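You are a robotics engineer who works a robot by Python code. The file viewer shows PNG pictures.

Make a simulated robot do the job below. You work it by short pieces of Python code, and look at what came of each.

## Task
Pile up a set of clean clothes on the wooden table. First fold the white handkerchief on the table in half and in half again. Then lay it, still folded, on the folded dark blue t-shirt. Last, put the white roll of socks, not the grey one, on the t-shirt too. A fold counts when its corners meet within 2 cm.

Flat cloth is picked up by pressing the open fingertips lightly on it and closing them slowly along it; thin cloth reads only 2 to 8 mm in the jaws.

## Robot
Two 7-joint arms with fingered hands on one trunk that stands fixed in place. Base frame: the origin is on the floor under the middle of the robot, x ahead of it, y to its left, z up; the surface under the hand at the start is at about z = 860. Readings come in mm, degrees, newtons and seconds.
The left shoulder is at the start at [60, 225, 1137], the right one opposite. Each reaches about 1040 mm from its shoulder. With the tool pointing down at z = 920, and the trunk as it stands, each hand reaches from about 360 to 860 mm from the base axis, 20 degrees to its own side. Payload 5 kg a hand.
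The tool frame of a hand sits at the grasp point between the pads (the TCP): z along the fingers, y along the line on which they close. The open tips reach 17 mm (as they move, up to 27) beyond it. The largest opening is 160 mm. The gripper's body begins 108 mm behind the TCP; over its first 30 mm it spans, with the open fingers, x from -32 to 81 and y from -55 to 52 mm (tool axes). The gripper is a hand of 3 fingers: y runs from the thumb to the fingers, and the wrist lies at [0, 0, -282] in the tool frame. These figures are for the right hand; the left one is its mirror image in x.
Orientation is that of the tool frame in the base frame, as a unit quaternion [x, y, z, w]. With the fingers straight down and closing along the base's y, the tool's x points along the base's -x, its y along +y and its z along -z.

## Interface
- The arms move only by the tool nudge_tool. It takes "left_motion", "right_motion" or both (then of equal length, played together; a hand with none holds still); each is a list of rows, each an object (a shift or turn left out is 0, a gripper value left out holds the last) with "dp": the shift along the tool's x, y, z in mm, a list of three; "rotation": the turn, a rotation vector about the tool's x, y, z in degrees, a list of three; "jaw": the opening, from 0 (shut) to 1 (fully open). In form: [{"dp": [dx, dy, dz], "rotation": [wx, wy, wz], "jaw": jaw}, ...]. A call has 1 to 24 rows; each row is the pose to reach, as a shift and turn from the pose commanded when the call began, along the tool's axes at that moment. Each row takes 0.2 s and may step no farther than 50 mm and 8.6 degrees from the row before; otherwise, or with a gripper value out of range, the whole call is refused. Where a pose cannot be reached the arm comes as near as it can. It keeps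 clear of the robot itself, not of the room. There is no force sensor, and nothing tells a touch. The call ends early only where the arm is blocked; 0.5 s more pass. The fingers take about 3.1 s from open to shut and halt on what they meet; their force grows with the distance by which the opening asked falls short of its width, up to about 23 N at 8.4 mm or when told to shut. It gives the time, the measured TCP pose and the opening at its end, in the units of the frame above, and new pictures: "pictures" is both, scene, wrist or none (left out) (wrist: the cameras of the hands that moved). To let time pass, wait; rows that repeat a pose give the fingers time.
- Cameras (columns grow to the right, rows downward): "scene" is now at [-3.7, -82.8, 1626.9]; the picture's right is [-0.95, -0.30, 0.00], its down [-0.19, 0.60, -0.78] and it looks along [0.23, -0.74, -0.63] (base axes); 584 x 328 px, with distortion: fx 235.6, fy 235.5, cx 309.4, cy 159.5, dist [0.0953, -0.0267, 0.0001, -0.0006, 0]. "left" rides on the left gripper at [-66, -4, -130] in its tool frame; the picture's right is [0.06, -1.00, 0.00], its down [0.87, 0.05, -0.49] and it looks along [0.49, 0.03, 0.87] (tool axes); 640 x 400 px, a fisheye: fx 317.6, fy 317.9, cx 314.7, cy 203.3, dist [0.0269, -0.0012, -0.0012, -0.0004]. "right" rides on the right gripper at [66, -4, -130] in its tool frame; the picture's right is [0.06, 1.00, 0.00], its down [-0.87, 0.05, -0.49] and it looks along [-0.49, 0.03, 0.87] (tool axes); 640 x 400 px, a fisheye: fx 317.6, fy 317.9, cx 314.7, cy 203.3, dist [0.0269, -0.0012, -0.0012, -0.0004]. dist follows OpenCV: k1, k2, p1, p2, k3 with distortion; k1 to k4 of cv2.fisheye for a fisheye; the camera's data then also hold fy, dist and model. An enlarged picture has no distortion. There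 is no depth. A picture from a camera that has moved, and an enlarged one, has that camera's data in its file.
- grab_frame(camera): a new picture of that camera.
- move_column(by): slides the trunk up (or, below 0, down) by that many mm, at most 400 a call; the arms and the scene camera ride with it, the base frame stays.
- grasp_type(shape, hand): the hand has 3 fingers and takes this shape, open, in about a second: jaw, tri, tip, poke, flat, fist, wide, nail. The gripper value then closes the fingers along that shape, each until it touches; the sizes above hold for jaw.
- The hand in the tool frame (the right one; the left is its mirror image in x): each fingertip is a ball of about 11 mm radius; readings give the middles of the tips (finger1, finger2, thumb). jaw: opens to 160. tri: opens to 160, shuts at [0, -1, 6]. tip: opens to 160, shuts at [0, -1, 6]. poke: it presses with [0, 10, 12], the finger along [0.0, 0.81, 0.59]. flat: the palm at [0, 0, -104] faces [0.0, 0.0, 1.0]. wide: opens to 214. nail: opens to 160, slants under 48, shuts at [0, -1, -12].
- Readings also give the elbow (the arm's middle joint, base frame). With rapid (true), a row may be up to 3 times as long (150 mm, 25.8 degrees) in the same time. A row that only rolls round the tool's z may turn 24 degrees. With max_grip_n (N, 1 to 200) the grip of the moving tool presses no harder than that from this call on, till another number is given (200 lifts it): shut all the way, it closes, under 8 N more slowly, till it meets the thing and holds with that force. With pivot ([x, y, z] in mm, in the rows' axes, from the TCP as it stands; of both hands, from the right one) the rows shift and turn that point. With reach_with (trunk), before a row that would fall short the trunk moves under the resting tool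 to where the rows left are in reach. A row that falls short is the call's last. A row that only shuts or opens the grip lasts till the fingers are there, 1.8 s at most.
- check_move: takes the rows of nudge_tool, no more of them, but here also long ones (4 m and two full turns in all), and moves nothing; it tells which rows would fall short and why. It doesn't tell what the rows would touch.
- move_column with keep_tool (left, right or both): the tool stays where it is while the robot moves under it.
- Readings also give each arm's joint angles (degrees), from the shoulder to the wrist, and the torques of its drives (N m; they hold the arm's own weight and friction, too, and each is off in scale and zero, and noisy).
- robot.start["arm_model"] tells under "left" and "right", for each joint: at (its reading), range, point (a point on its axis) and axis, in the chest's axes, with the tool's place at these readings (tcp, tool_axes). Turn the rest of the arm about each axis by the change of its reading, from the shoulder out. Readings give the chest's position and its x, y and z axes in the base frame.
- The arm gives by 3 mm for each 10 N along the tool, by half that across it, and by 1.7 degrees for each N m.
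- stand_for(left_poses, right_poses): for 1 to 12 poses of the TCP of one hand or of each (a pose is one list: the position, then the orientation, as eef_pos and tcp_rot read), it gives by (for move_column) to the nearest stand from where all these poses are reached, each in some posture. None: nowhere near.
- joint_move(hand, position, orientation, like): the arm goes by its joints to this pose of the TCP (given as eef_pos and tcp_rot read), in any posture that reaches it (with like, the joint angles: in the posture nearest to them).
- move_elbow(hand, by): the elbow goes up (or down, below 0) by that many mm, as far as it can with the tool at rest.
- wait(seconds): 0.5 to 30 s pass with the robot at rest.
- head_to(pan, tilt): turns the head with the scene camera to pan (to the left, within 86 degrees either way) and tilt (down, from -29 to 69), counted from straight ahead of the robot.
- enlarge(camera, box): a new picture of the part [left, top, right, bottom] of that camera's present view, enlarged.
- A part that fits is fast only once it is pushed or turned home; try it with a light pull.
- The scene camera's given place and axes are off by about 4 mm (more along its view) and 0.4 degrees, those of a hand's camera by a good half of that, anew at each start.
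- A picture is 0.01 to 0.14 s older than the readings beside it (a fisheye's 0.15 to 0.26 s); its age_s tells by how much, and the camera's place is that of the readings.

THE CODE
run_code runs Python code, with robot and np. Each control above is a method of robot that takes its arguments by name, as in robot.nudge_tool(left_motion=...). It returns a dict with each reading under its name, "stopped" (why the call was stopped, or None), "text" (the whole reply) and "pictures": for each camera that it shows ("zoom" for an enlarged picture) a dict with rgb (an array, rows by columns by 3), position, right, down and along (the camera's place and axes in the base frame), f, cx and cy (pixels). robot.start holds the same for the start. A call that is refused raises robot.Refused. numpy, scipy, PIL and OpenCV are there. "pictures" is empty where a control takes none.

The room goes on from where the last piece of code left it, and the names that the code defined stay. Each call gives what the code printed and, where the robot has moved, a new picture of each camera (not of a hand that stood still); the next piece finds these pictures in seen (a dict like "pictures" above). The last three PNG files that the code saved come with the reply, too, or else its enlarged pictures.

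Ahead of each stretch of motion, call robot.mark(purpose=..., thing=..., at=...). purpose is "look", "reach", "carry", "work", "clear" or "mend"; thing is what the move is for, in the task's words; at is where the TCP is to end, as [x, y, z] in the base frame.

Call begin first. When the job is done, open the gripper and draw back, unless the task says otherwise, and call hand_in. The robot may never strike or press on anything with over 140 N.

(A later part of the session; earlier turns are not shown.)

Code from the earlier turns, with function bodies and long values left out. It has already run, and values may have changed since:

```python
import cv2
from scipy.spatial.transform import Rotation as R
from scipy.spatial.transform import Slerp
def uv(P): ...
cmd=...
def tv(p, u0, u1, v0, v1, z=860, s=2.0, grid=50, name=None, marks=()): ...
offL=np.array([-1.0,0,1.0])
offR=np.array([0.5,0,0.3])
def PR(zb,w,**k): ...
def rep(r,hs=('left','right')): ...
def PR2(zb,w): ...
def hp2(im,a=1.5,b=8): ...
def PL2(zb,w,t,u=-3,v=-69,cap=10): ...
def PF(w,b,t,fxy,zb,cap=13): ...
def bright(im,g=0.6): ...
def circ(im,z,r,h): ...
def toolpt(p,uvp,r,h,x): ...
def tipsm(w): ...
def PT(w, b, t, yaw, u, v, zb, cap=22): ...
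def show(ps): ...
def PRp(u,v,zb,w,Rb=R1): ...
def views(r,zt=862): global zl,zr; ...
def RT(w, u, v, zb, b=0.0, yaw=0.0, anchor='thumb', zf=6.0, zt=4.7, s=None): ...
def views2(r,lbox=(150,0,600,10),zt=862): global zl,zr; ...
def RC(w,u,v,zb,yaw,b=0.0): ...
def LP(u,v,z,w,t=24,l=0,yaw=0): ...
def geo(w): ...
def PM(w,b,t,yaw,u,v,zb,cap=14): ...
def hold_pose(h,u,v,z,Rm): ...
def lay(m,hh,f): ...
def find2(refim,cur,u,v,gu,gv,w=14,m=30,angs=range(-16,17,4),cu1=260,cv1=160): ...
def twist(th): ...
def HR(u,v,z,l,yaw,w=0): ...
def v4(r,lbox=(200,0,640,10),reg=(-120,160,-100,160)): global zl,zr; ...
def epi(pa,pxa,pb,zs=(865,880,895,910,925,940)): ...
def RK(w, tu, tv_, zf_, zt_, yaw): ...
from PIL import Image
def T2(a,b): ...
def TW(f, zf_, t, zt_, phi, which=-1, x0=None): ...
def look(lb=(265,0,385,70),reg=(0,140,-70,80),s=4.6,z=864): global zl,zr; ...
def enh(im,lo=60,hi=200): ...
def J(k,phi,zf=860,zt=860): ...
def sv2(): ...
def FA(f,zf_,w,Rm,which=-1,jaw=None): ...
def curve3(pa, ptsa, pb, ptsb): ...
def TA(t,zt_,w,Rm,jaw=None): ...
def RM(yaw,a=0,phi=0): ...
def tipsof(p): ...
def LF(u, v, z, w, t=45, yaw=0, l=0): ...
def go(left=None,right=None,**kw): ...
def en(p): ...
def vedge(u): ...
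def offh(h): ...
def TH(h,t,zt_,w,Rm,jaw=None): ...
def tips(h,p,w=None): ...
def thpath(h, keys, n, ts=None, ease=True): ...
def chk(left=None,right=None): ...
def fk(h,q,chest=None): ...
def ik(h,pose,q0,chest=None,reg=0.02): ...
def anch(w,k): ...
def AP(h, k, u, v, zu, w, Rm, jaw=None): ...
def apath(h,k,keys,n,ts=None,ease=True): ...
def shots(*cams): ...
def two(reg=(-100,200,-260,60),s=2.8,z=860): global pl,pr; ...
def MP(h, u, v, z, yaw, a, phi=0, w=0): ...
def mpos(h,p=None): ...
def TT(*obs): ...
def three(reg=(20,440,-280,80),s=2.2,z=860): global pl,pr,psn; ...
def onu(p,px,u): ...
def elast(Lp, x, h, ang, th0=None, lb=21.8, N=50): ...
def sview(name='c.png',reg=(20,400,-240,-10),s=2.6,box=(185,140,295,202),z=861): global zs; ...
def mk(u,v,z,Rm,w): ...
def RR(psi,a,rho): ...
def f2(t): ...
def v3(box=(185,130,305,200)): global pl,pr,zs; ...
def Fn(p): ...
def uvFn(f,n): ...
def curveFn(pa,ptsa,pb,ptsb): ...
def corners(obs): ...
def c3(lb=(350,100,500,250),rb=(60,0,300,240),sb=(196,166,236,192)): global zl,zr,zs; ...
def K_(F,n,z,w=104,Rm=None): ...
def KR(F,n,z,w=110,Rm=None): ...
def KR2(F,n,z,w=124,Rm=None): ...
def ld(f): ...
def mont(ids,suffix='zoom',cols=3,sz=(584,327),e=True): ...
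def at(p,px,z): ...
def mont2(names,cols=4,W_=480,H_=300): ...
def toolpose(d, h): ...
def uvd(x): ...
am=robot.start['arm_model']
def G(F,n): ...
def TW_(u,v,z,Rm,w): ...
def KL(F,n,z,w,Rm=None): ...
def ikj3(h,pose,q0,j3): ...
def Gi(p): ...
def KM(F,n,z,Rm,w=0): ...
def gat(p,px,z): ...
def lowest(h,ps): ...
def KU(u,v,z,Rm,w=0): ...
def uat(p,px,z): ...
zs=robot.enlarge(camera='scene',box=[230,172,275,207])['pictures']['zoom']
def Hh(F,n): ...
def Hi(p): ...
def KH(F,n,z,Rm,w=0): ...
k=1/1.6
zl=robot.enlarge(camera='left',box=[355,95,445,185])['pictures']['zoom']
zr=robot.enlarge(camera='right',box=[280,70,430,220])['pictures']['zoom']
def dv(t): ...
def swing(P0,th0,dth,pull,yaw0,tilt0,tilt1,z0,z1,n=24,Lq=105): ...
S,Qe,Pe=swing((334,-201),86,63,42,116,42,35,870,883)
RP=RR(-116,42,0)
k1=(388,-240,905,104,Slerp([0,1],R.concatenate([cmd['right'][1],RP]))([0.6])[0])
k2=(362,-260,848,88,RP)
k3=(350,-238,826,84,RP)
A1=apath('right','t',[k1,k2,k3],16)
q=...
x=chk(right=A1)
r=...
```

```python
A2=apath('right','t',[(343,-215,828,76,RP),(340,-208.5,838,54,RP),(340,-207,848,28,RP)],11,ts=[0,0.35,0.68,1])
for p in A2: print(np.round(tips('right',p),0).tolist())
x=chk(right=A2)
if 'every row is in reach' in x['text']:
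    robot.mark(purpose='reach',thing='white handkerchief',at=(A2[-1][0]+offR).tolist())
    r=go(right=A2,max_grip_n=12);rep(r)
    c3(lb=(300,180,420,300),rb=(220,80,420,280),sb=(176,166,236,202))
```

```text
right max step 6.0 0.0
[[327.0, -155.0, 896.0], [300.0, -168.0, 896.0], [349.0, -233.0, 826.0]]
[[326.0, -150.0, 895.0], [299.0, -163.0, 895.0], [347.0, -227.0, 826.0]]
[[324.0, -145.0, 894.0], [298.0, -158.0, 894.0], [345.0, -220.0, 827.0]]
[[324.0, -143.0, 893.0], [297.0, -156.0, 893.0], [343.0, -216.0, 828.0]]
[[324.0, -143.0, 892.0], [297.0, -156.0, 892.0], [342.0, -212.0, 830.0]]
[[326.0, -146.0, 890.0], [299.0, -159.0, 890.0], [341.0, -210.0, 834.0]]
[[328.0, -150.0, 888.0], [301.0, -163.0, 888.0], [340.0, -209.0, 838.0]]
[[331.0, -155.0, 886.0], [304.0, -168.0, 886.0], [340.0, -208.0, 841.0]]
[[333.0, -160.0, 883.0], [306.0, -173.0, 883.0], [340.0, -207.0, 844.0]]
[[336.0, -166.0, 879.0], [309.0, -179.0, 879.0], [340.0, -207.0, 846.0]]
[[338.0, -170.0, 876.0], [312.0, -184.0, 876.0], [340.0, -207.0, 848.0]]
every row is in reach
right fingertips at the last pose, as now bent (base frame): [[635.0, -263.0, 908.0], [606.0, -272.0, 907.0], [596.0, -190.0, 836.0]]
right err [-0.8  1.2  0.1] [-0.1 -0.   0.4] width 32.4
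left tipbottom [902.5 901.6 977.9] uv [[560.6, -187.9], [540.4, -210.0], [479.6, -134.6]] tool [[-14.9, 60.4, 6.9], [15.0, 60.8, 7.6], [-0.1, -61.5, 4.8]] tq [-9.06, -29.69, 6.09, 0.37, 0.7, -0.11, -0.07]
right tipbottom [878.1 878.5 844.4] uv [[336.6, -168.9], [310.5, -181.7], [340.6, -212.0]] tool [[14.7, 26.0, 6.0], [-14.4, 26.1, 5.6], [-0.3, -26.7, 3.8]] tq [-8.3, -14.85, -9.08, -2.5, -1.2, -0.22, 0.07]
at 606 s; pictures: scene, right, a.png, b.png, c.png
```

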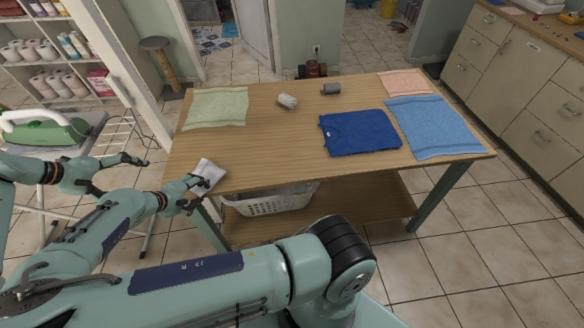

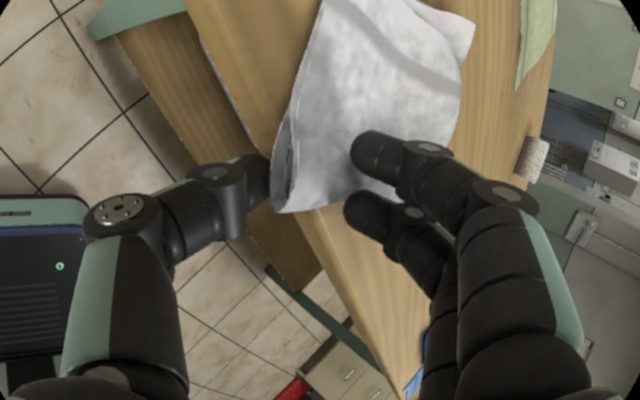

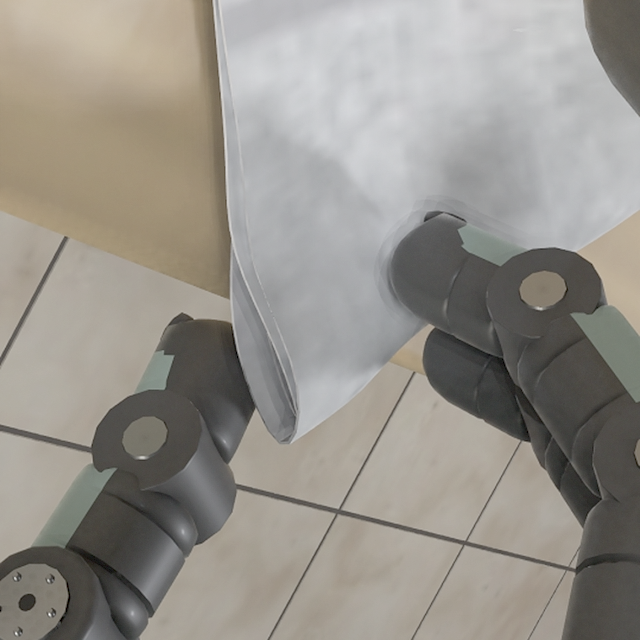

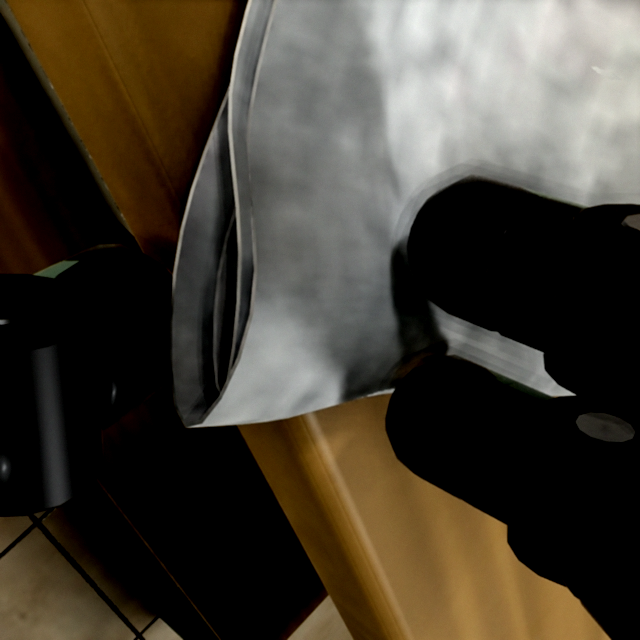

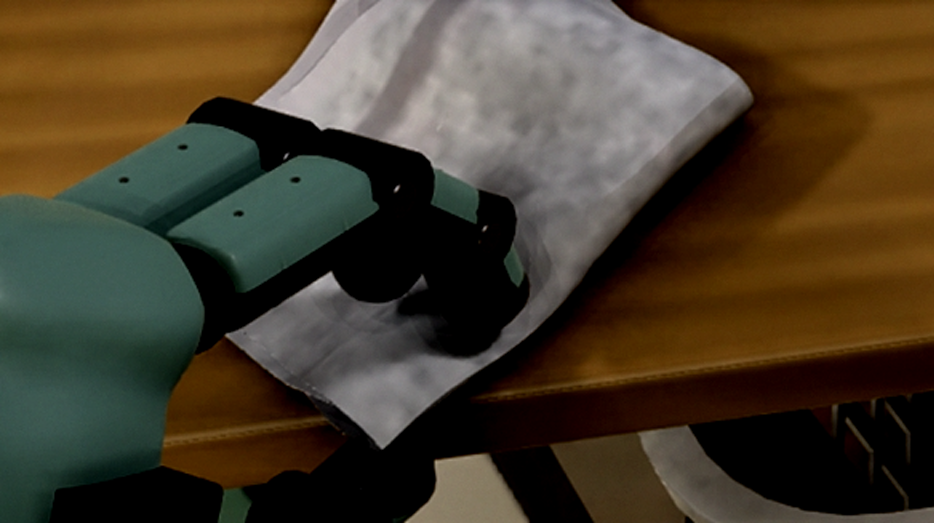

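```python
print(geo(0),geo(28))
A3=apath('right','t',[(340,-205.5,849.5,12,RP),(340,-205,851,0,RP)],5,ts=[0,0.55,1],ease=False)
A3+=[A3[-1]]*3
for p in A3: print(np.round(tips('right',p),0).tolist())
x=chk(right=A3)
if 'every row is in reach' in x['text']:
    robot.mark(purpose='reach',thing='white handkerchief',at=(A3[-1][0]+offR).tolist())
    r=go(right=A3,max_grip_n=12);rep(r)
    c3(lb=(300,90,460,290),rb=(220,80,420,280),sb=(176,156,246,202))
```

```text
(np.float64(18.0), np.float64(4.1), np.float64(1.6)) (np.float64(44.0), np.float64(4.9), np.float64(3.5))
right max step 3.9 0.0
[[341.0, -176.0, 870.0], [314.0, -189.0, 870.0], [340.0, -206.0, 848.0]]
[[344.0, -180.0, 866.0], [317.0, -193.0, 866.0], [340.0, -206.0, 849.0]]
[[345.0, -182.0, 864.0], [318.0, -195.0, 864.0], [340.0, -205.0, 850.0]]
[[346.0, -184.0, 862.0], [319.0, -197.0, 862.0], [340.0, -205.0, 850.0]]
[[347.0, -185.0, 861.0], [320.0, -198.0, 861.0], [340.0, -205.0, 851.0]]
[[347.0, -185.0, 861.0], [320.0, -198.0, 861.0], [340.0, -205.0, 851.0]]
[[347.0, -185.0, 861.0], [320.0, -198.0, 861.0], [340.0, -205.0, 851.0]]
[[347.0, -185.0, 861.0], [320.0, -198.0, 861.0], [340.0, -205.0, 851.0]]
every row is in reach
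right fingertips at the last pose, as now bent (base frame): [[627.0, -236.0, 882.0], [599.0, -245.0, 881.0], [601.0, -204.0, 849.0]]
right err [-1.3  0.3  2.6] [-0.3 -0.2  0.5] width 0.4
left tipbottom [902.7 901.8 978.1] uv [[560.4, -188.2], [540.3, -210.3], [479.5, -134.9]] tool [[-14.9, 60.4, 6.9], [15.0, 60.8, 7.6], [-0.1, -61.5, 4.8]] tq [-9.65, -30.13, 6.46, 0.64, 0.72, -0.15, -0.22]
right tipbottom [866.7 864.8 847.6] uv [[342.3, -178.9], [315.7, -193.1], [338.1, -206.6]] tool [[15.3, 17.3, 7.4], [-14.8, 15.1, 7.9], [-0.5, -12.7, 5.9]] tq [-8.28, -14.21, -7.36, -2.27, -0.17, 0.06, 0.22]
at 608 s; pictures: scene, right, a.png, b.png, c.png
```

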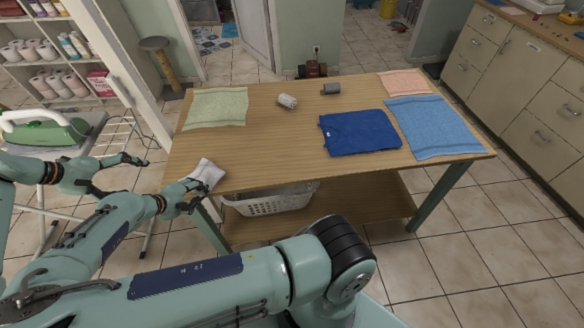

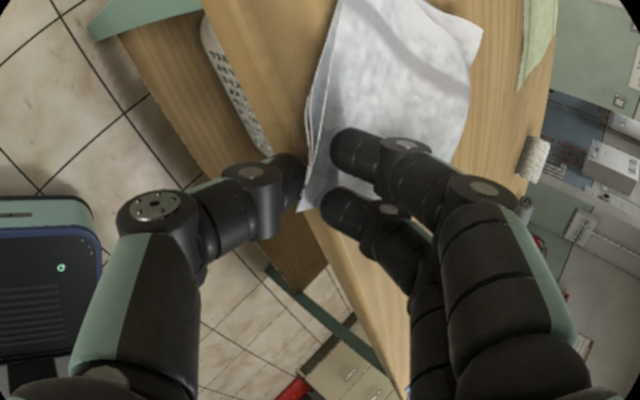

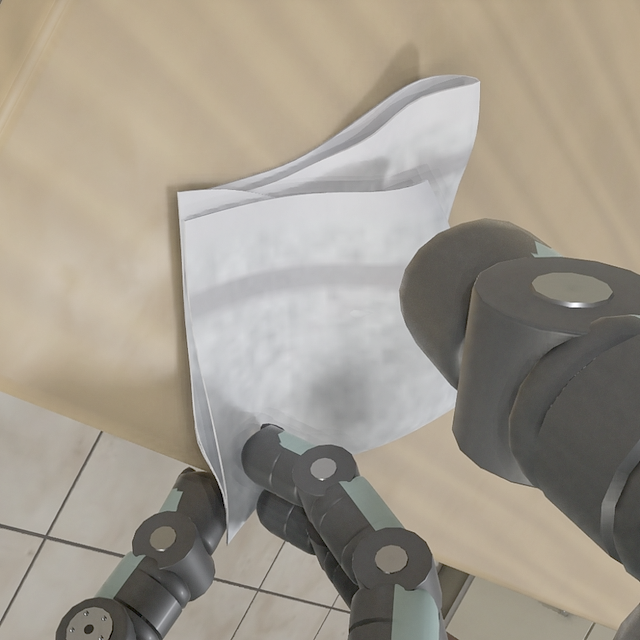

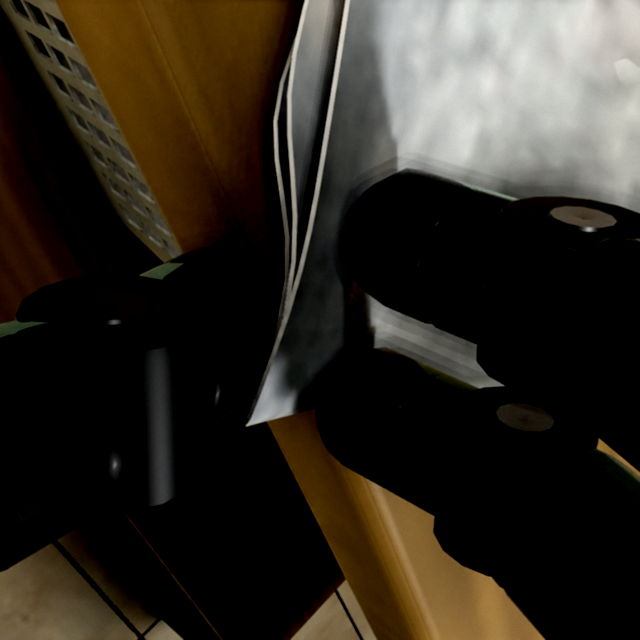

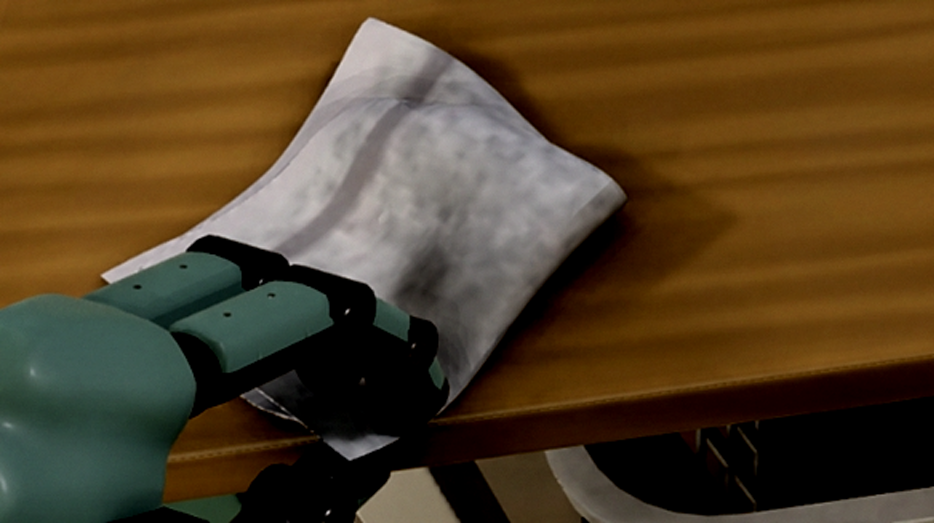

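```python
A4=apath('right','t',[(340,-209,854,0,RP),(340,-212,860,0,RP)],6,ease=False)
x=chk(right=A4)
if 'every row is in reach' in x['text']:
    robot.mark(purpose='reach',thing='white handkerchief',at=(A4[-1][0]+offR).tolist())
    r=go(right=A4,max_grip_n=12);rep(r)
    c3(lb=(300,90,460,290),rb=(220,80,420,280),sb=(176,156,246,202))
```

```text
right max step 2.1 0.0
every row is in reach
right fingertips at the last pose, as now bent (base frame): [[621.0, -227.0, 884.0], [592.0, -234.0, 882.0], [600.0, -210.0, 866.0]]
right err [ 0.7 -0.7  0.6] [-0.4 -0.1  0.6] width 0.4
left tipbottom [902.6 901.7 978. ] uv [[560.5, -188.0], [540.3, -210.1], [479.6, -134.6]] tool [[-14.9, 60.4, 6.9], [15.0, 60.8, 7.6], [-0.1, -61.5, 4.8]] tq [-9.56, -28.97, 6.68, 0.81, 0.73, -0.19, -0.09]
right tipbottom [871.9 870.6 857.8] uv [[344.4, -185.9], [317.2, -199.6], [339.2, -209.6]] tool [[15.6, 14.3, 7.1], [-14.9, 12.9, 7.6], [0.7, -9.3, 4.6]] tq [-9.0, -14.73, -8.09, -1.95, -0.48, 0.17, 0.12]
at 610 s; pictures: scene, right, a.png, b.png, c.png
```

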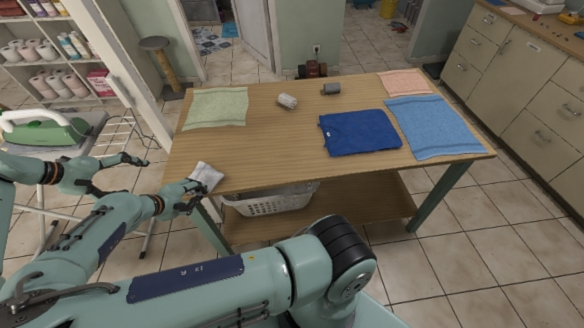

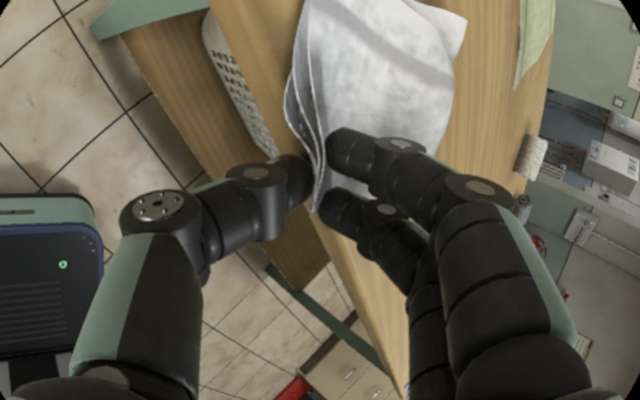

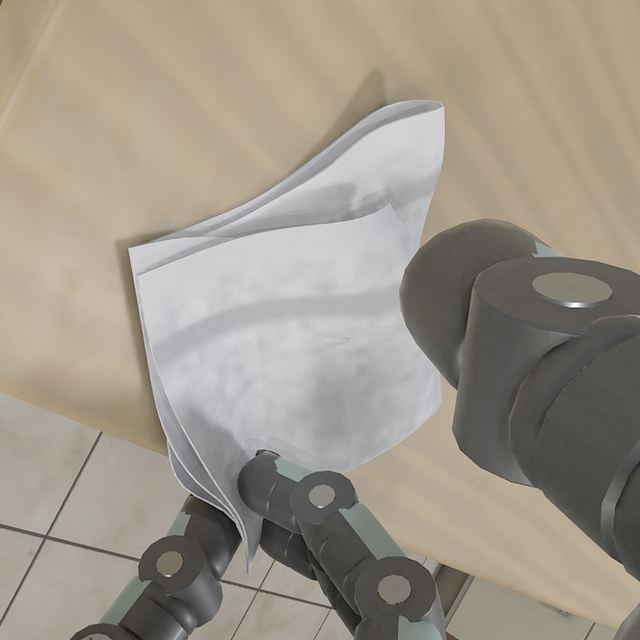

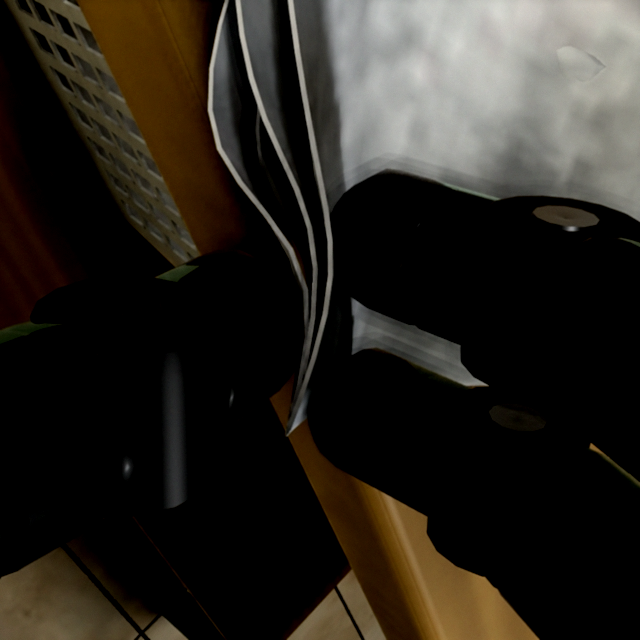

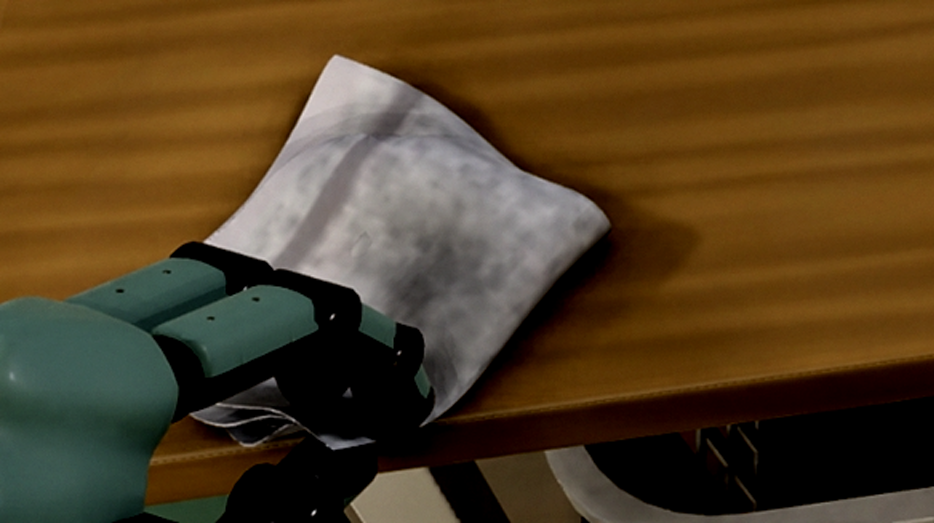

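```python
Aq=uat(zl,(129,247),864);Dq=uat(zl,(136,275),866);Eq=uat(zl,(443,103),879);Kq=uat(zs,(611*k,226*k),876);Es=uat(zs,(336*k,55*k),879)
print(Aq,Dq,Eq,Es,Kq)
c=cmd['right'];pm=c[0]+offR+c[1].apply(anch(0,'m'));Pm=np.ravel(uv(pm));print(Pm,pm[2])
th0=np.degrees(np.arctan2(*(Eq-Pm)[::-1]));print(th0)
for dth,pull in [(60,26),(58,30),(62,24)]:
    S,Qe,Pe=swing(Pm,th0,dth,pull,116,42,35,pm[2],884)
    a=np.radians(-dth);Rz=np.array([[np.cos(a),-np.sin(a)],[np.sin(a),np.cos(a)]])
    print(dth,pull,Qe.round(),Pe.round(),'A',(Pe+Rz@(Aq-Pm)).round(),'K',(Pe+Rz@(Kq-Pm)).round(),'E',(Pe+Rz@(Eq-Pm)).round())
```

```text
[ 440.1 -144.9] [ 434.1 -150.8] [360.8 -47. ] [360.9 -47.3] [ 258.7 -135.8]
[ 336.4 -205.4] 876.093244425383
81.24296567315155
60 26 [ 341. -124.] [ 243. -162.] A [ 348. -222.] K [265. -60.] E [ 393. -104.]
58 30 [ 340. -128.] [ 243. -170.] A [ 349. -225.] K [261. -67.] E [ 390. -106.]
62 24 [ 342. -123.] [ 243. -157.] A [ 345. -220.] K [268. -56.] E [ 394. -104.]
at 610 s; pictures: none, as the robot has not moved
```

```python
S,Qe,Pe=swing(Pm,th0,60,32,116,42,35,pm[2],884)
x=chk(right=S)
print([tips('right',p)[2].tolist() for p in S[::3]])
if 'every row is in reach' in x['text']:
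    robot.mark(purpose='work',thing='white handkerchief',at=(S[-1][0]+offR).tolist())
    r=go(right=S,max_grip_n=12);rep(r)
    c3(lb=(290,130,450,330),rb=(170,0,470,300),sb=(176,156,246,202))
```

```text
every row is in reach
right fingertips at the last pose, as now bent (base frame): [[575.0, -298.0, 889.0], [568.0, -327.0, 888.0], [552.0, -308.0, 877.0]]
[[339.9, -212.3, 860.3], [333.9, -215.3, 863.7], [318.9, -218.9, 867.5], [298.4, -219.6, 868.2], [276.5, -214.9, 868.4], [257.5, -204.6, 868.6], [245.3, -190.8, 868.7], [238.5, -179.1, 868.8]]
right err [-2.1  0.1  0.1] [-0.1 -0.4  0.3] width 0.5
left tipbottom [902.7 901.8 978.1] uv [[560.6, -188.1], [540.4, -210.1], [479.6, -134.7]] tool [[-14.9, 60.4, 6.9], [15.0, 60.8, 7.6], [-0.1, -61.5, 4.8]] tq [-9.56, -29.56, 5.97, 0.31, 0.81, -0.15, -0.08]
right tipbottom [877.  876.  866.6] uv [[258.1, -167.8], [233.8, -151.2], [235.0, -175.6]] tool [[14.9, 12.4, 6.5], [-14.5, 11.9, 7.3], [0.2, -9.5, 3.7]] tq [-7.83, -8.89, -2.46, -2.5, 0.33, -0.37, 0.15]
at 615 s; pictures: scene, right, a.png, b.png, c.png
```

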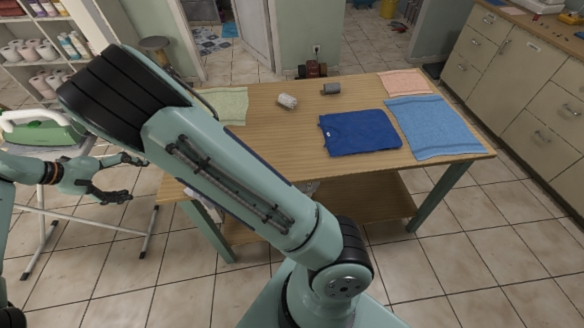

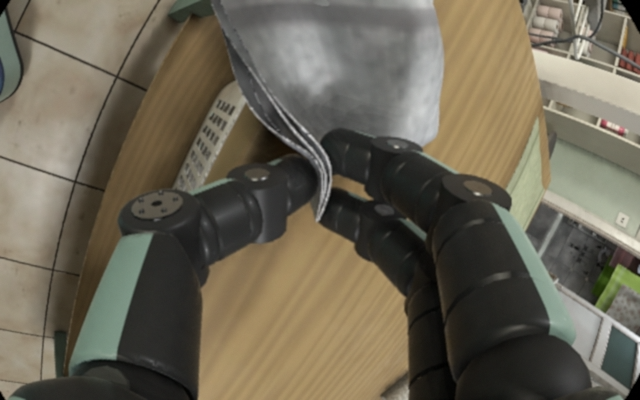

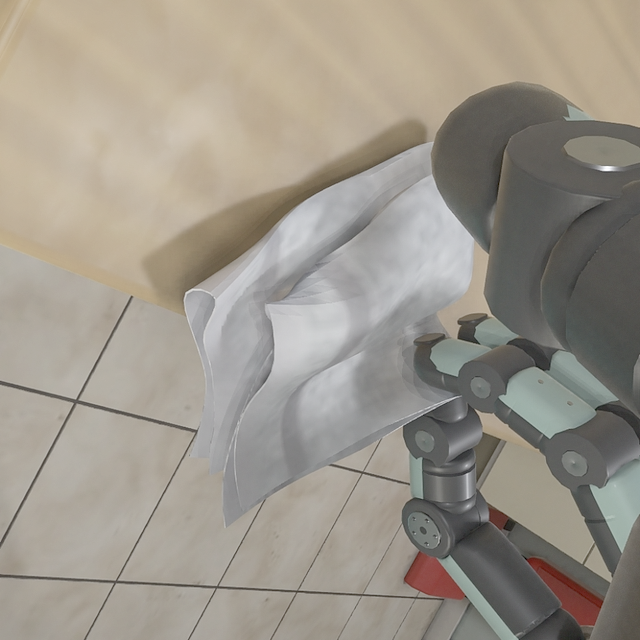

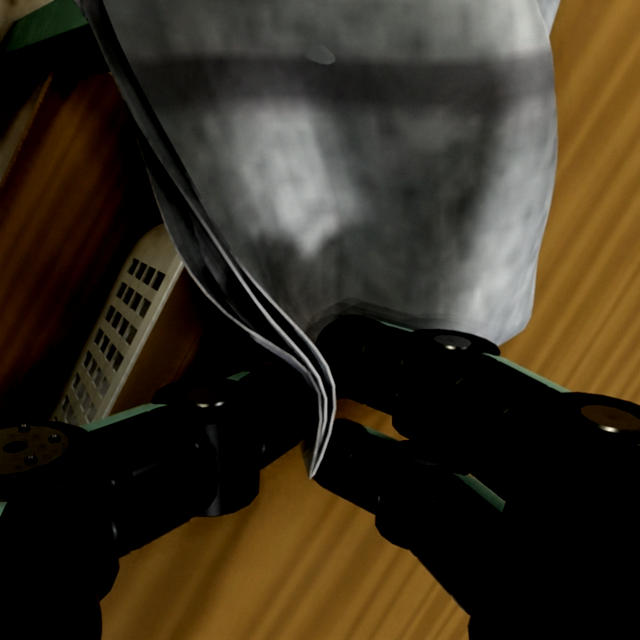

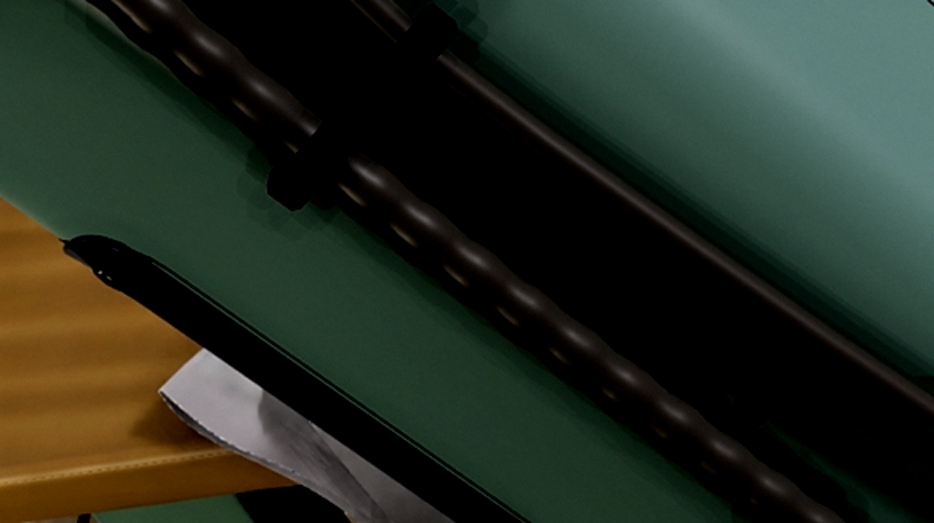

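```python
zl0=zl
zl=robot.enlarge(camera='left',box=[315,200,405,310])['pictures']['zoom'];Image.fromarray(en(zl)['rgb']).save('a.png')
fr=robot.grab_frame(camera='right')['pictures']['right']
zs=robot.enlarge(camera='scene',box=[176,176,236,222])['pictures']['zoom'];Image.fromarray(cv2.resize(enh(zs['rgb']),None,fx=1.6,fy=1.6,interpolation=cv2.INTER_CUBIC)).save('c.png')
zr=robot.enlarge(camera='right',box=[170,0,330,120])['pictures']['zoom'];Image.fromarray(enh(zr['rgb'])).save('b.png')
for nm,px in {'Eb':(190,295),'Et':(268,305),'K':(435,143),'c1':(191,457),'c4':(225,527)}.items(): print(nm,[uat(zl0,px,z) for z in (830,845,860,875)])
```

```text
Eb [array([ 348.9, -192.7]), array([ 366.4, -191.3]), array([ 383.9, -189.9]), array([ 401.4, -188.6])]
Et [array([ 301.8, -182.3]), array([ 322.3, -181.6]), array([ 342.9, -180.9]), array([ 363.4, -180.2])]
K [array([250.9, -81.3]), array([274.7, -87.2]), array([298.5, -93. ]), array([322.3, -98.8])]
c1 [array([ 296.7, -255.3]), array([ 317.6, -249.8]), array([ 338.4, -244.4]), array([ 359.3, -239. ])]
c4 [array([ 246.4, -283.7]), array([ 270.5, -276.5]), array([ 294.6, -269.2]), array([ 318.7, -262. ])]
at 615 s; pictures: a.png, c.png, b.png
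```

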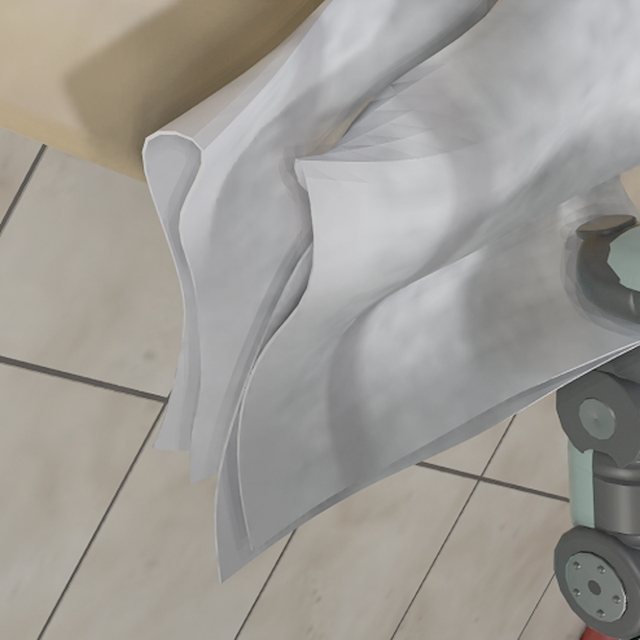

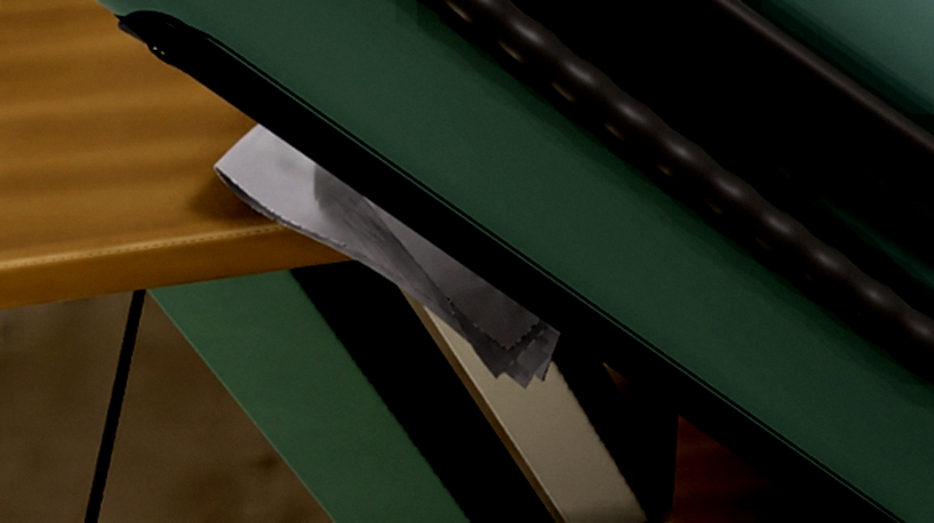

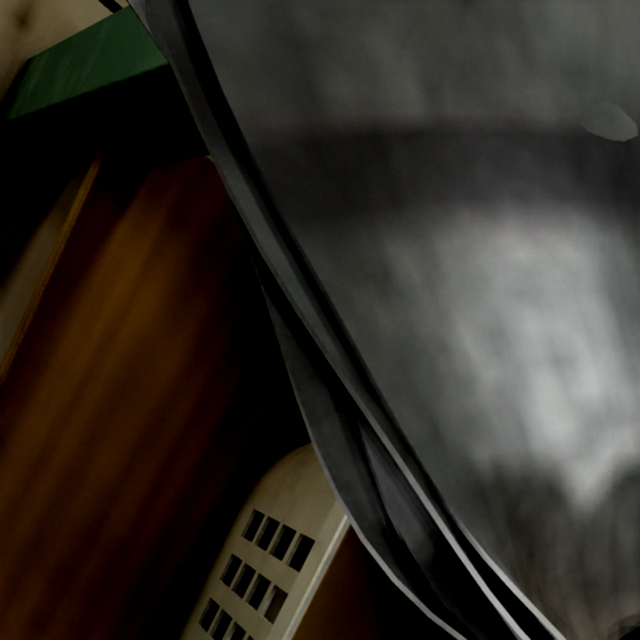

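```python
Lp={'C':(156,449),'B':(192,483),'A':(221,582),'D':(250,551)}
Sp={'s1':(497,378),'s2':(526,388),'s3':(544,380),'s4':(506,349),'s5':(479,360)}
for a,pa in Lp.items():
    for b,pb in Sp.items():
        print(a,b,TT((zl,pa),(zs,(pb[0]*k,pb[1]*k))))
print('Eb',TT((zl,(165,133)),(zs,(214*k,168*k))))
```

```text
C s1 ([311.5, -251.8], 840.3, [0.5, 0.5])
C s2 ([303.9, -253.8], 834.9, [0.4, 0.4])
C s3 ([299.8, -252.8], 833.3, [1.7, 1.7])
C s4 ([310.6, -247.8], 842.6, [4.1, 4.1])
C s5 ([316.7, -249.0], 845.1, [1.1, 1.1])
B s1 ([307.8, -255.3], 848.9, [2.2, 2.2])
B s2 ([300.1, -257.2], 843.8, [2.2, 2.2])
B s3 ([296.0, -256.3], 842.2, [0.1, 0.1])
B s4 ([306.7, -251.2], 851.1, [2.3, 2.3])
B s5 ([312.9, -252.4], 853.4, [0.6, 0.6])
A s1 ([302.2, -267.0], 864.9, [0.1, 0.1])
A s2 ([294.6, -269.2], 860.3, [0.0, 0.0])
A s3 ([290.6, -268.5], 859.0, [2.0, 2.0])
A s4 ([301.4, -263.1], 867.1, [4.4, 4.4])
A s5 ([307.4, -264.0], 869.1, [1.5, 1.5])
D s1 ([301.2, -262.2], 864.2, [4.3, 4.3])
D s2 ([293.6, -264.3], 859.5, [4.3, 4.3])
D s3 ([289.5, -263.5], 858.1, [2.3, 2.3])
D s4 ([300.2, -258.2], 866.3, [0.2, 0.2])
D s5 ([306.4, -259.3], 868.3, [2.7, 2.7])
Eb ([398.8, -184.7], 875.3, [2.0, 2.0])
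at 615 s; pictures: none, as the robot has not moved
```

```python
RT=RR(-112,22,180)
L=apath('left','t',[(420,-160,935,102,Slerp([0,1],R.concatenate([cmd['left'][1],RT]))([0.6])[0]),(378,-166,898,104,RT)],14)
for p in L[::2]+[L[-1]]: print(np.round(tips('left',p),0).tolist(),lowest('left',p)[1:])
x=chk(left=L)
if 'every row is in reach' in x['text']:
    robot.mark(purpose='mend',thing='white handkerchief',at=(L[-1][0]+offL).tolist())
    r=go(left=L);rep(r)
    fl=robot.grab_frame(camera='left')['pictures']['left']
    zl=robot.enlarge(camera='left',box=[260,100,560,400])['pictures']['zoom'];Image.fromarray(en(zl)['rgb']).save('a.png')
    im=tv(fl,220,450,-300,-70,z=868,s=3,name='b.png')
```

```text
left max step 12.9 2.8
[[536.0, -214.0, 901.0], [557.0, -192.0, 901.0], [475.0, -137.0, 974.0]] (array([ 572., -189.]), np.float64(903.0))
[[520.0, -227.0, 896.0], [542.0, -206.0, 896.0], [462.0, -144.0, 966.0]] (array([ 557., -204.]), np.float64(897.9))
[[500.0, -242.0, 889.0], [523.0, -223.0, 888.0], [446.0, -152.0, 955.0]] (array([ 538., -222.]), np.float64(890.9))
[[476.0, -255.0, 880.0], [501.0, -238.0, 880.0], [428.0, -158.0, 941.0]] (array([ 517., -239.]), np.float64(882.7))
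[[452.0, -266.0, 870.0], [478.0, -251.0, 870.0], [410.0, -162.0, 927.0]] (array([ 494., -253.]), np.float64(873.7))
[[431.0, -273.0, 861.0], [458.0, -260.0, 860.0], [394.0, -165.0, 913.0]] (array([ 474., -264.]), np.float64(864.5))
[[414.0, -278.0, 853.0], [442.0, -266.0, 852.0], [382.0, -166.0, 902.0]] (array([ 458., -271.]), np.float64(857.0))
[[408.0, -279.0, 850.0], [436.0, -268.0, 850.0], [378.0, -166.0, 898.0]] (array([ 452., -273.]), np.float64(854.2))
every row is in reach
left fingertips at the last pose, as now bent (base frame): [[635.0, -105.0, 861.0], [607.0, -116.0, 861.0], [662.0, -215.0, 909.0]]
left err [-0.1  1.5  1. ] [-0.1 -0.3  0.2] width 103.0
left tipbottom [849.1 849.2 898. ] uv [[436.6, -267.7], [408.9, -278.2], [379.8, -166.5]] tool [[-14.7, 62.1, 6.8], [14.9, 61.6, 6.7], [0.3, -62.9, 5.0]] tq [-8.24, -24.3, 10.37, -0.6, -0.2, -0.66, -0.21]
right tipbottom [876.9 875.9 866.5] uv [[257.9, -167.8], [233.7, -151.2], [234.8, -175.6]] tool [[14.9, 12.4, 6.5], [-14.5, 11.9, 7.3], [0.2, -9.5, 3.7]] tq [-7.92, -9.9, -2.35, -2.76, 0.15, -0.24, 0.1]
at 619 s; pictures: scene, left, a.png, b.png
```

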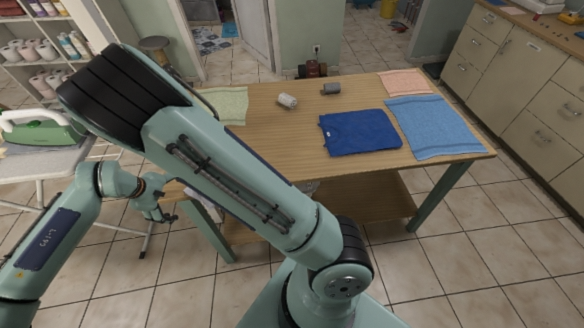

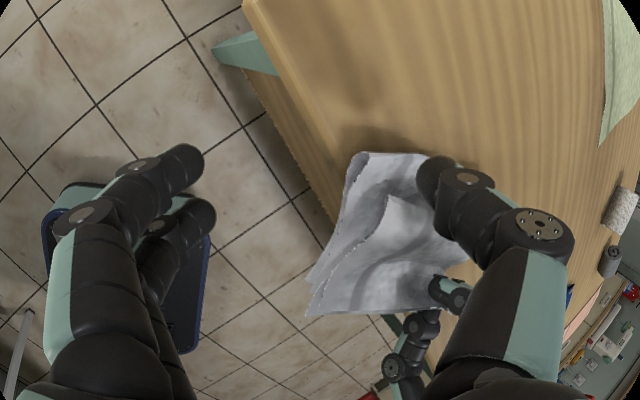

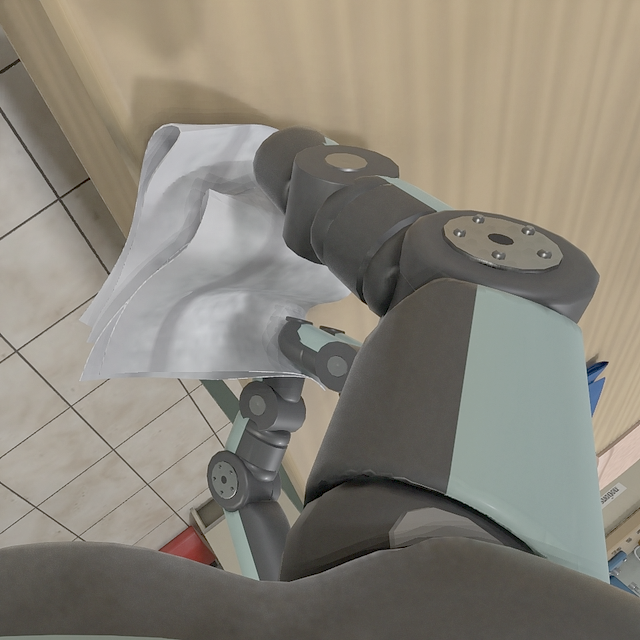

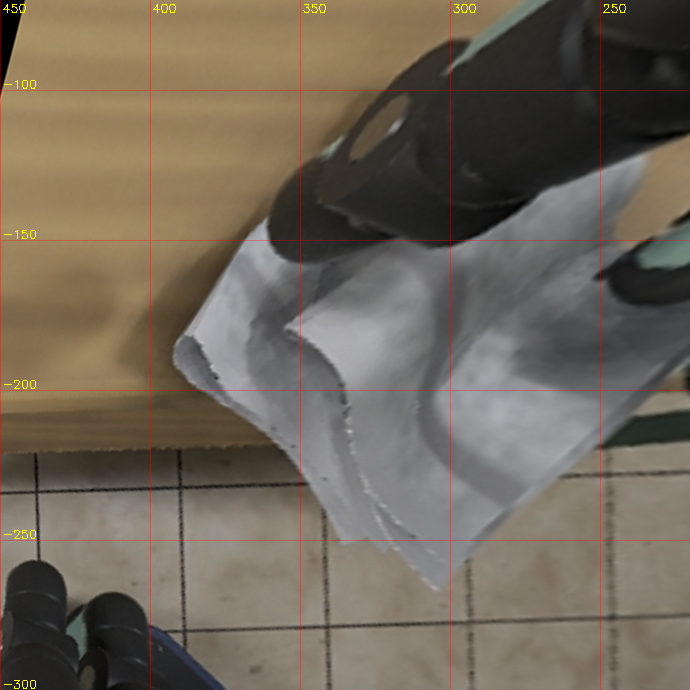

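```python
P=corners({'Eb':[(zl0,(192,291)),(zl,(166,125))],'Et':[(zl0,(267,305)),(zl,(209,190))],'C':[(zl0,(191,457)),(zl,(78,321))],'B':[(zl0,(209,473)),(zl,(87,342))],'A':[(zl0,(224,527)),(zl,(80,381))]})
```

```text
Eb ([392.6, -187.0], 868.6, [1.2, 1.2]) [11.7, -180.7]
Et ([357.0, -180.3], 870.6, [0.5, 0.5]) [-19.2, -161.9]
C ([296.6, -255.3], 829.9, [0.0, 0.0]) [-102.2, -210.8]
B ([286.5, -257.8], 835.5, [0.6, 0.6]) [-112.5, -209.6]
A ([295.2, -268.7], 860.6, [0.8, 0.8]) [-108.2, -222.9]
{'EbEt': (36.2, 36.3), 'EbC': (117.8, 124.0), 'EbB': (127.6, 131.8), 'EbA': (127.1, 127.4), 'EtC': (96.3, 104.5), 'EtB': (104.8, 110.5), 'EtA': (107.9, 108.3), 'CB': (10.4, 11.8), 'CA': (13.5, 33.5), 'BA': (13.9, 28.7)}
at 619 s; pictures: none, as the robot has not moved
```

```python
L=apath('left','t',[(364,-168,878,104,RT),(362,-168,860.2,104,RT)],8)
x=chk(left=L)
if 'every row is in reach' in x['text']:
    robot.mark(purpose='mend',thing='white handkerchief',at=(L[-1][0]+offL).tolist())
    r=go(left=L);rep(r)
    c=cmd['right'];pm=c[0]+offR+c[1].apply(anch(0,'m'));Pm=np.ravel(uv(pm));print(Pm,pm[2])
    L=apath('left','t',[(369,-147,860.2,104,RT)],6)
    Rr=apath('right','m',[KU(Pm[0]+7,Pm[1]+19,pm[2],c[1])],6)
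    x=chk(left=L,right=Rr)
    if 'every row is in reach' in x['text']:
        r=go(left=L,right=Rr,max_grip_n=12);rep(r)
    zl=robot.enlarge(camera='left',box=[260,130,500,370])['pictures']['zoom'];Image.fromarray(en(zl)['rgb']).save('a.png')
    zs=robot.enlarge(camera='scene',box=[176,176,236,222])['pictures']['zoom'];Image.fromarray(cv2.resize(enh(zs['rgb']),None,fx=1.6,fy=1.6,interpolation=cv2.INTER_CUBIC)).save('c.png')
```

```text
left max step 6.3 0.0
every row is in reach
left fingertips at the last pose, as now bent (base frame): [[621.0, -112.0, 822.0], [593.0, -123.0, 822.0], [649.0, -225.0, 871.0]]
left err [1.1 2.6 1.7] [-0.2 -0.5  0.3] width 103.4
left tipbottom [811.9 812.  861.7] uv [[422.2, -269.5], [394.6, -280.1], [365.2, -167.7]] tool [[-14.7, 62.1, 6.8], [14.9, 61.6, 6.7], [0.3, -63.9, 4.7]] tq [-6.54, -21.56, 9.3, -0.24, -0.25, -0.51, -0.14]
right tipbottom [877.  876.  866.6] uv [[257.9, -167.9], [233.7, -151.3], [234.8, -175.7]] tool [[14.9, 12.4, 6.5], [-14.5, 11.9, 7.3], [0.2, -9.5, 3.7]] tq [-7.55, -9.39, -2.25, -2.65, 0.22, -0.41, 0.15]
[ 240.7 -167.7] 884.0
left max step 4.5 0.0
right max step 4.1 0.0
every row is in reach
left fingertips at the last pose, as now bent (base frame): [[641.0, -123.0, 823.0], [613.0, -134.0, 822.0], [669.0, -236.0, 872.0]]
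right fingertips at the last pose, as now bent (base frame): [[591.0, -306.0, 888.0], [585.0, -335.0, 888.0], [570.0, -317.0, 878.0]]
left err [-0.2  2.   2.1] [-0.4 -0.3  0.1] width 103.5
right err [-0.2  1.   0.7] [-0.1 -0.2  0.3] width 0.5
left tipbottom [812.1 812.4 862.1] uv [[427.9, -248.9], [400.3, -259.6], [370.8, -147.2]] tool [[-14.7, 62.1, 6.8], [14.9, 61.6, 6.7], [0.3, -63.9, 4.7]] tq [-7.23, -22.78, 9.02, -0.71, -0.4, -0.45, -0.18]
right tipbottom [877.5 876.6 867.2] uv [[267.1, -148.2], [242.9, -131.6], [244.0, -156.0]] tool [[14.9, 12.4, 6.5], [-14.5, 11.9, 7.3], [0.2, -9.5, 3.7]] tq [-9.15, -10.24, -2.29, -3.12, 0.2, -0.43, 0.12]
at 622 s; pictures: scene, right, left, a.png, c.png
```

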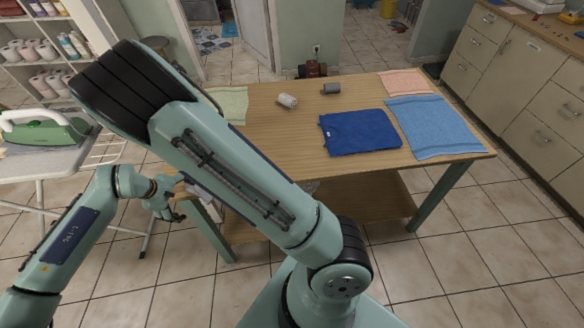

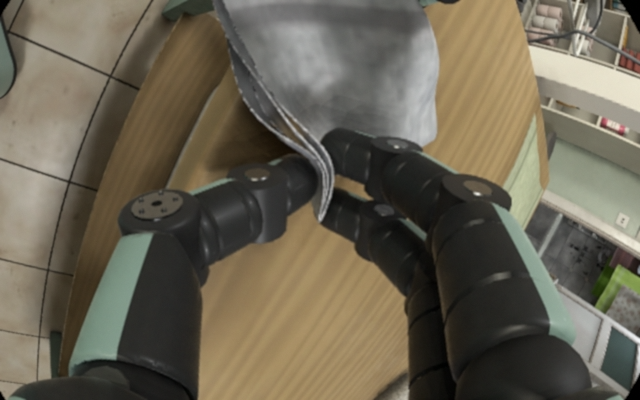

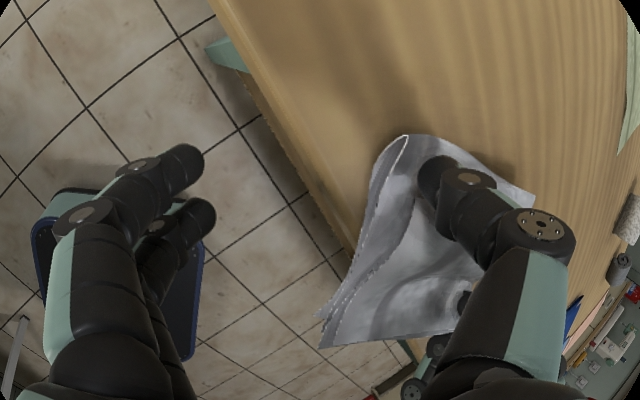

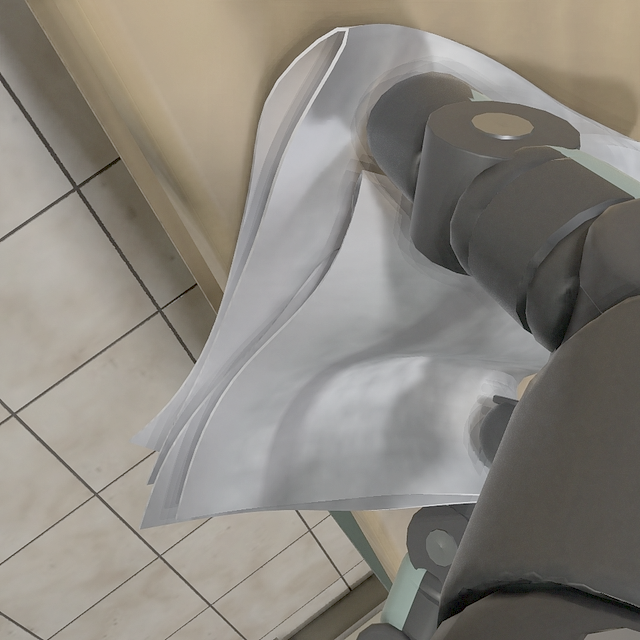

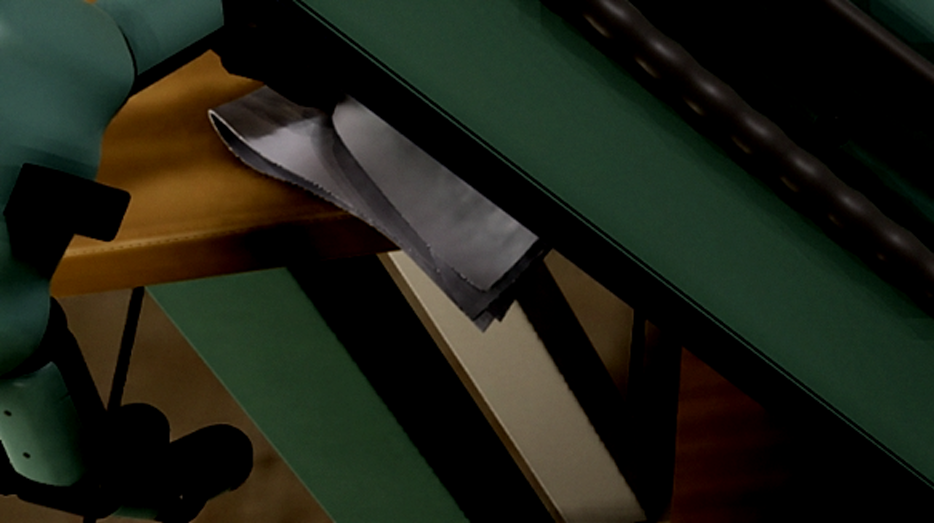

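```python
Lp={'C':(130,444),'B':(148,486),'A':(140,529),'D':(174,520)}
Sp={'s1':(484,333),'s2':(472,322),'s3':(500,322),'s4':(485,291)}
for a,pa in Lp.items():
    print(a,[(b,TT((zl,pa),(zs,(pb[0]*k,pb[1]*k)))) for b,pb in Sp.items()])
```

```text
C [('s1', ([313.2, -241.5], 849.5, [0.4, 0.4])), ('s2', ([316.4, -240.1], 852.9, [0.6, 0.6])), ('s3', ([309.6, -239.9], 848.4, [1.9, 1.9])), ('s4', ([314.4, -235.9], 854.8, [5.8, 5.8]))]
B [('s1', ([309.0, -244.9], 859.1, [2.7, 2.7])), ('s2', ([312.3, -243.5], 862.1, [1.6, 1.6])), ('s3', ([305.4, -243.4], 858.0, [0.5, 0.5])), ('s4', ([310.1, -239.2], 863.9, [3.4, 3.4]))]
A [('s1', ([306.2, -251.0], 866.8, [1.6, 1.6])), ('s2', ([309.6, -249.4], 869.7, [0.5, 0.5])), ('s3', ([302.6, -249.6], 865.9, [0.7, 0.7])), ('s4', ([307.4, -245.3], 871.5, [4.5, 4.5]))]
D [('s1', ([305.3, -246.3], 867.1, [6.0, 6.0])), ('s2', ([308.6, -244.8], 869.9, [4.8, 4.8])), ('s3', ([301.6, -244.8], 866.1, [3.8, 3.8])), ('s4', ([306.4, -240.6], 871.5, [0.2, 0.2]))]
at 622 s; pictures: none, as the robot has not moved
```

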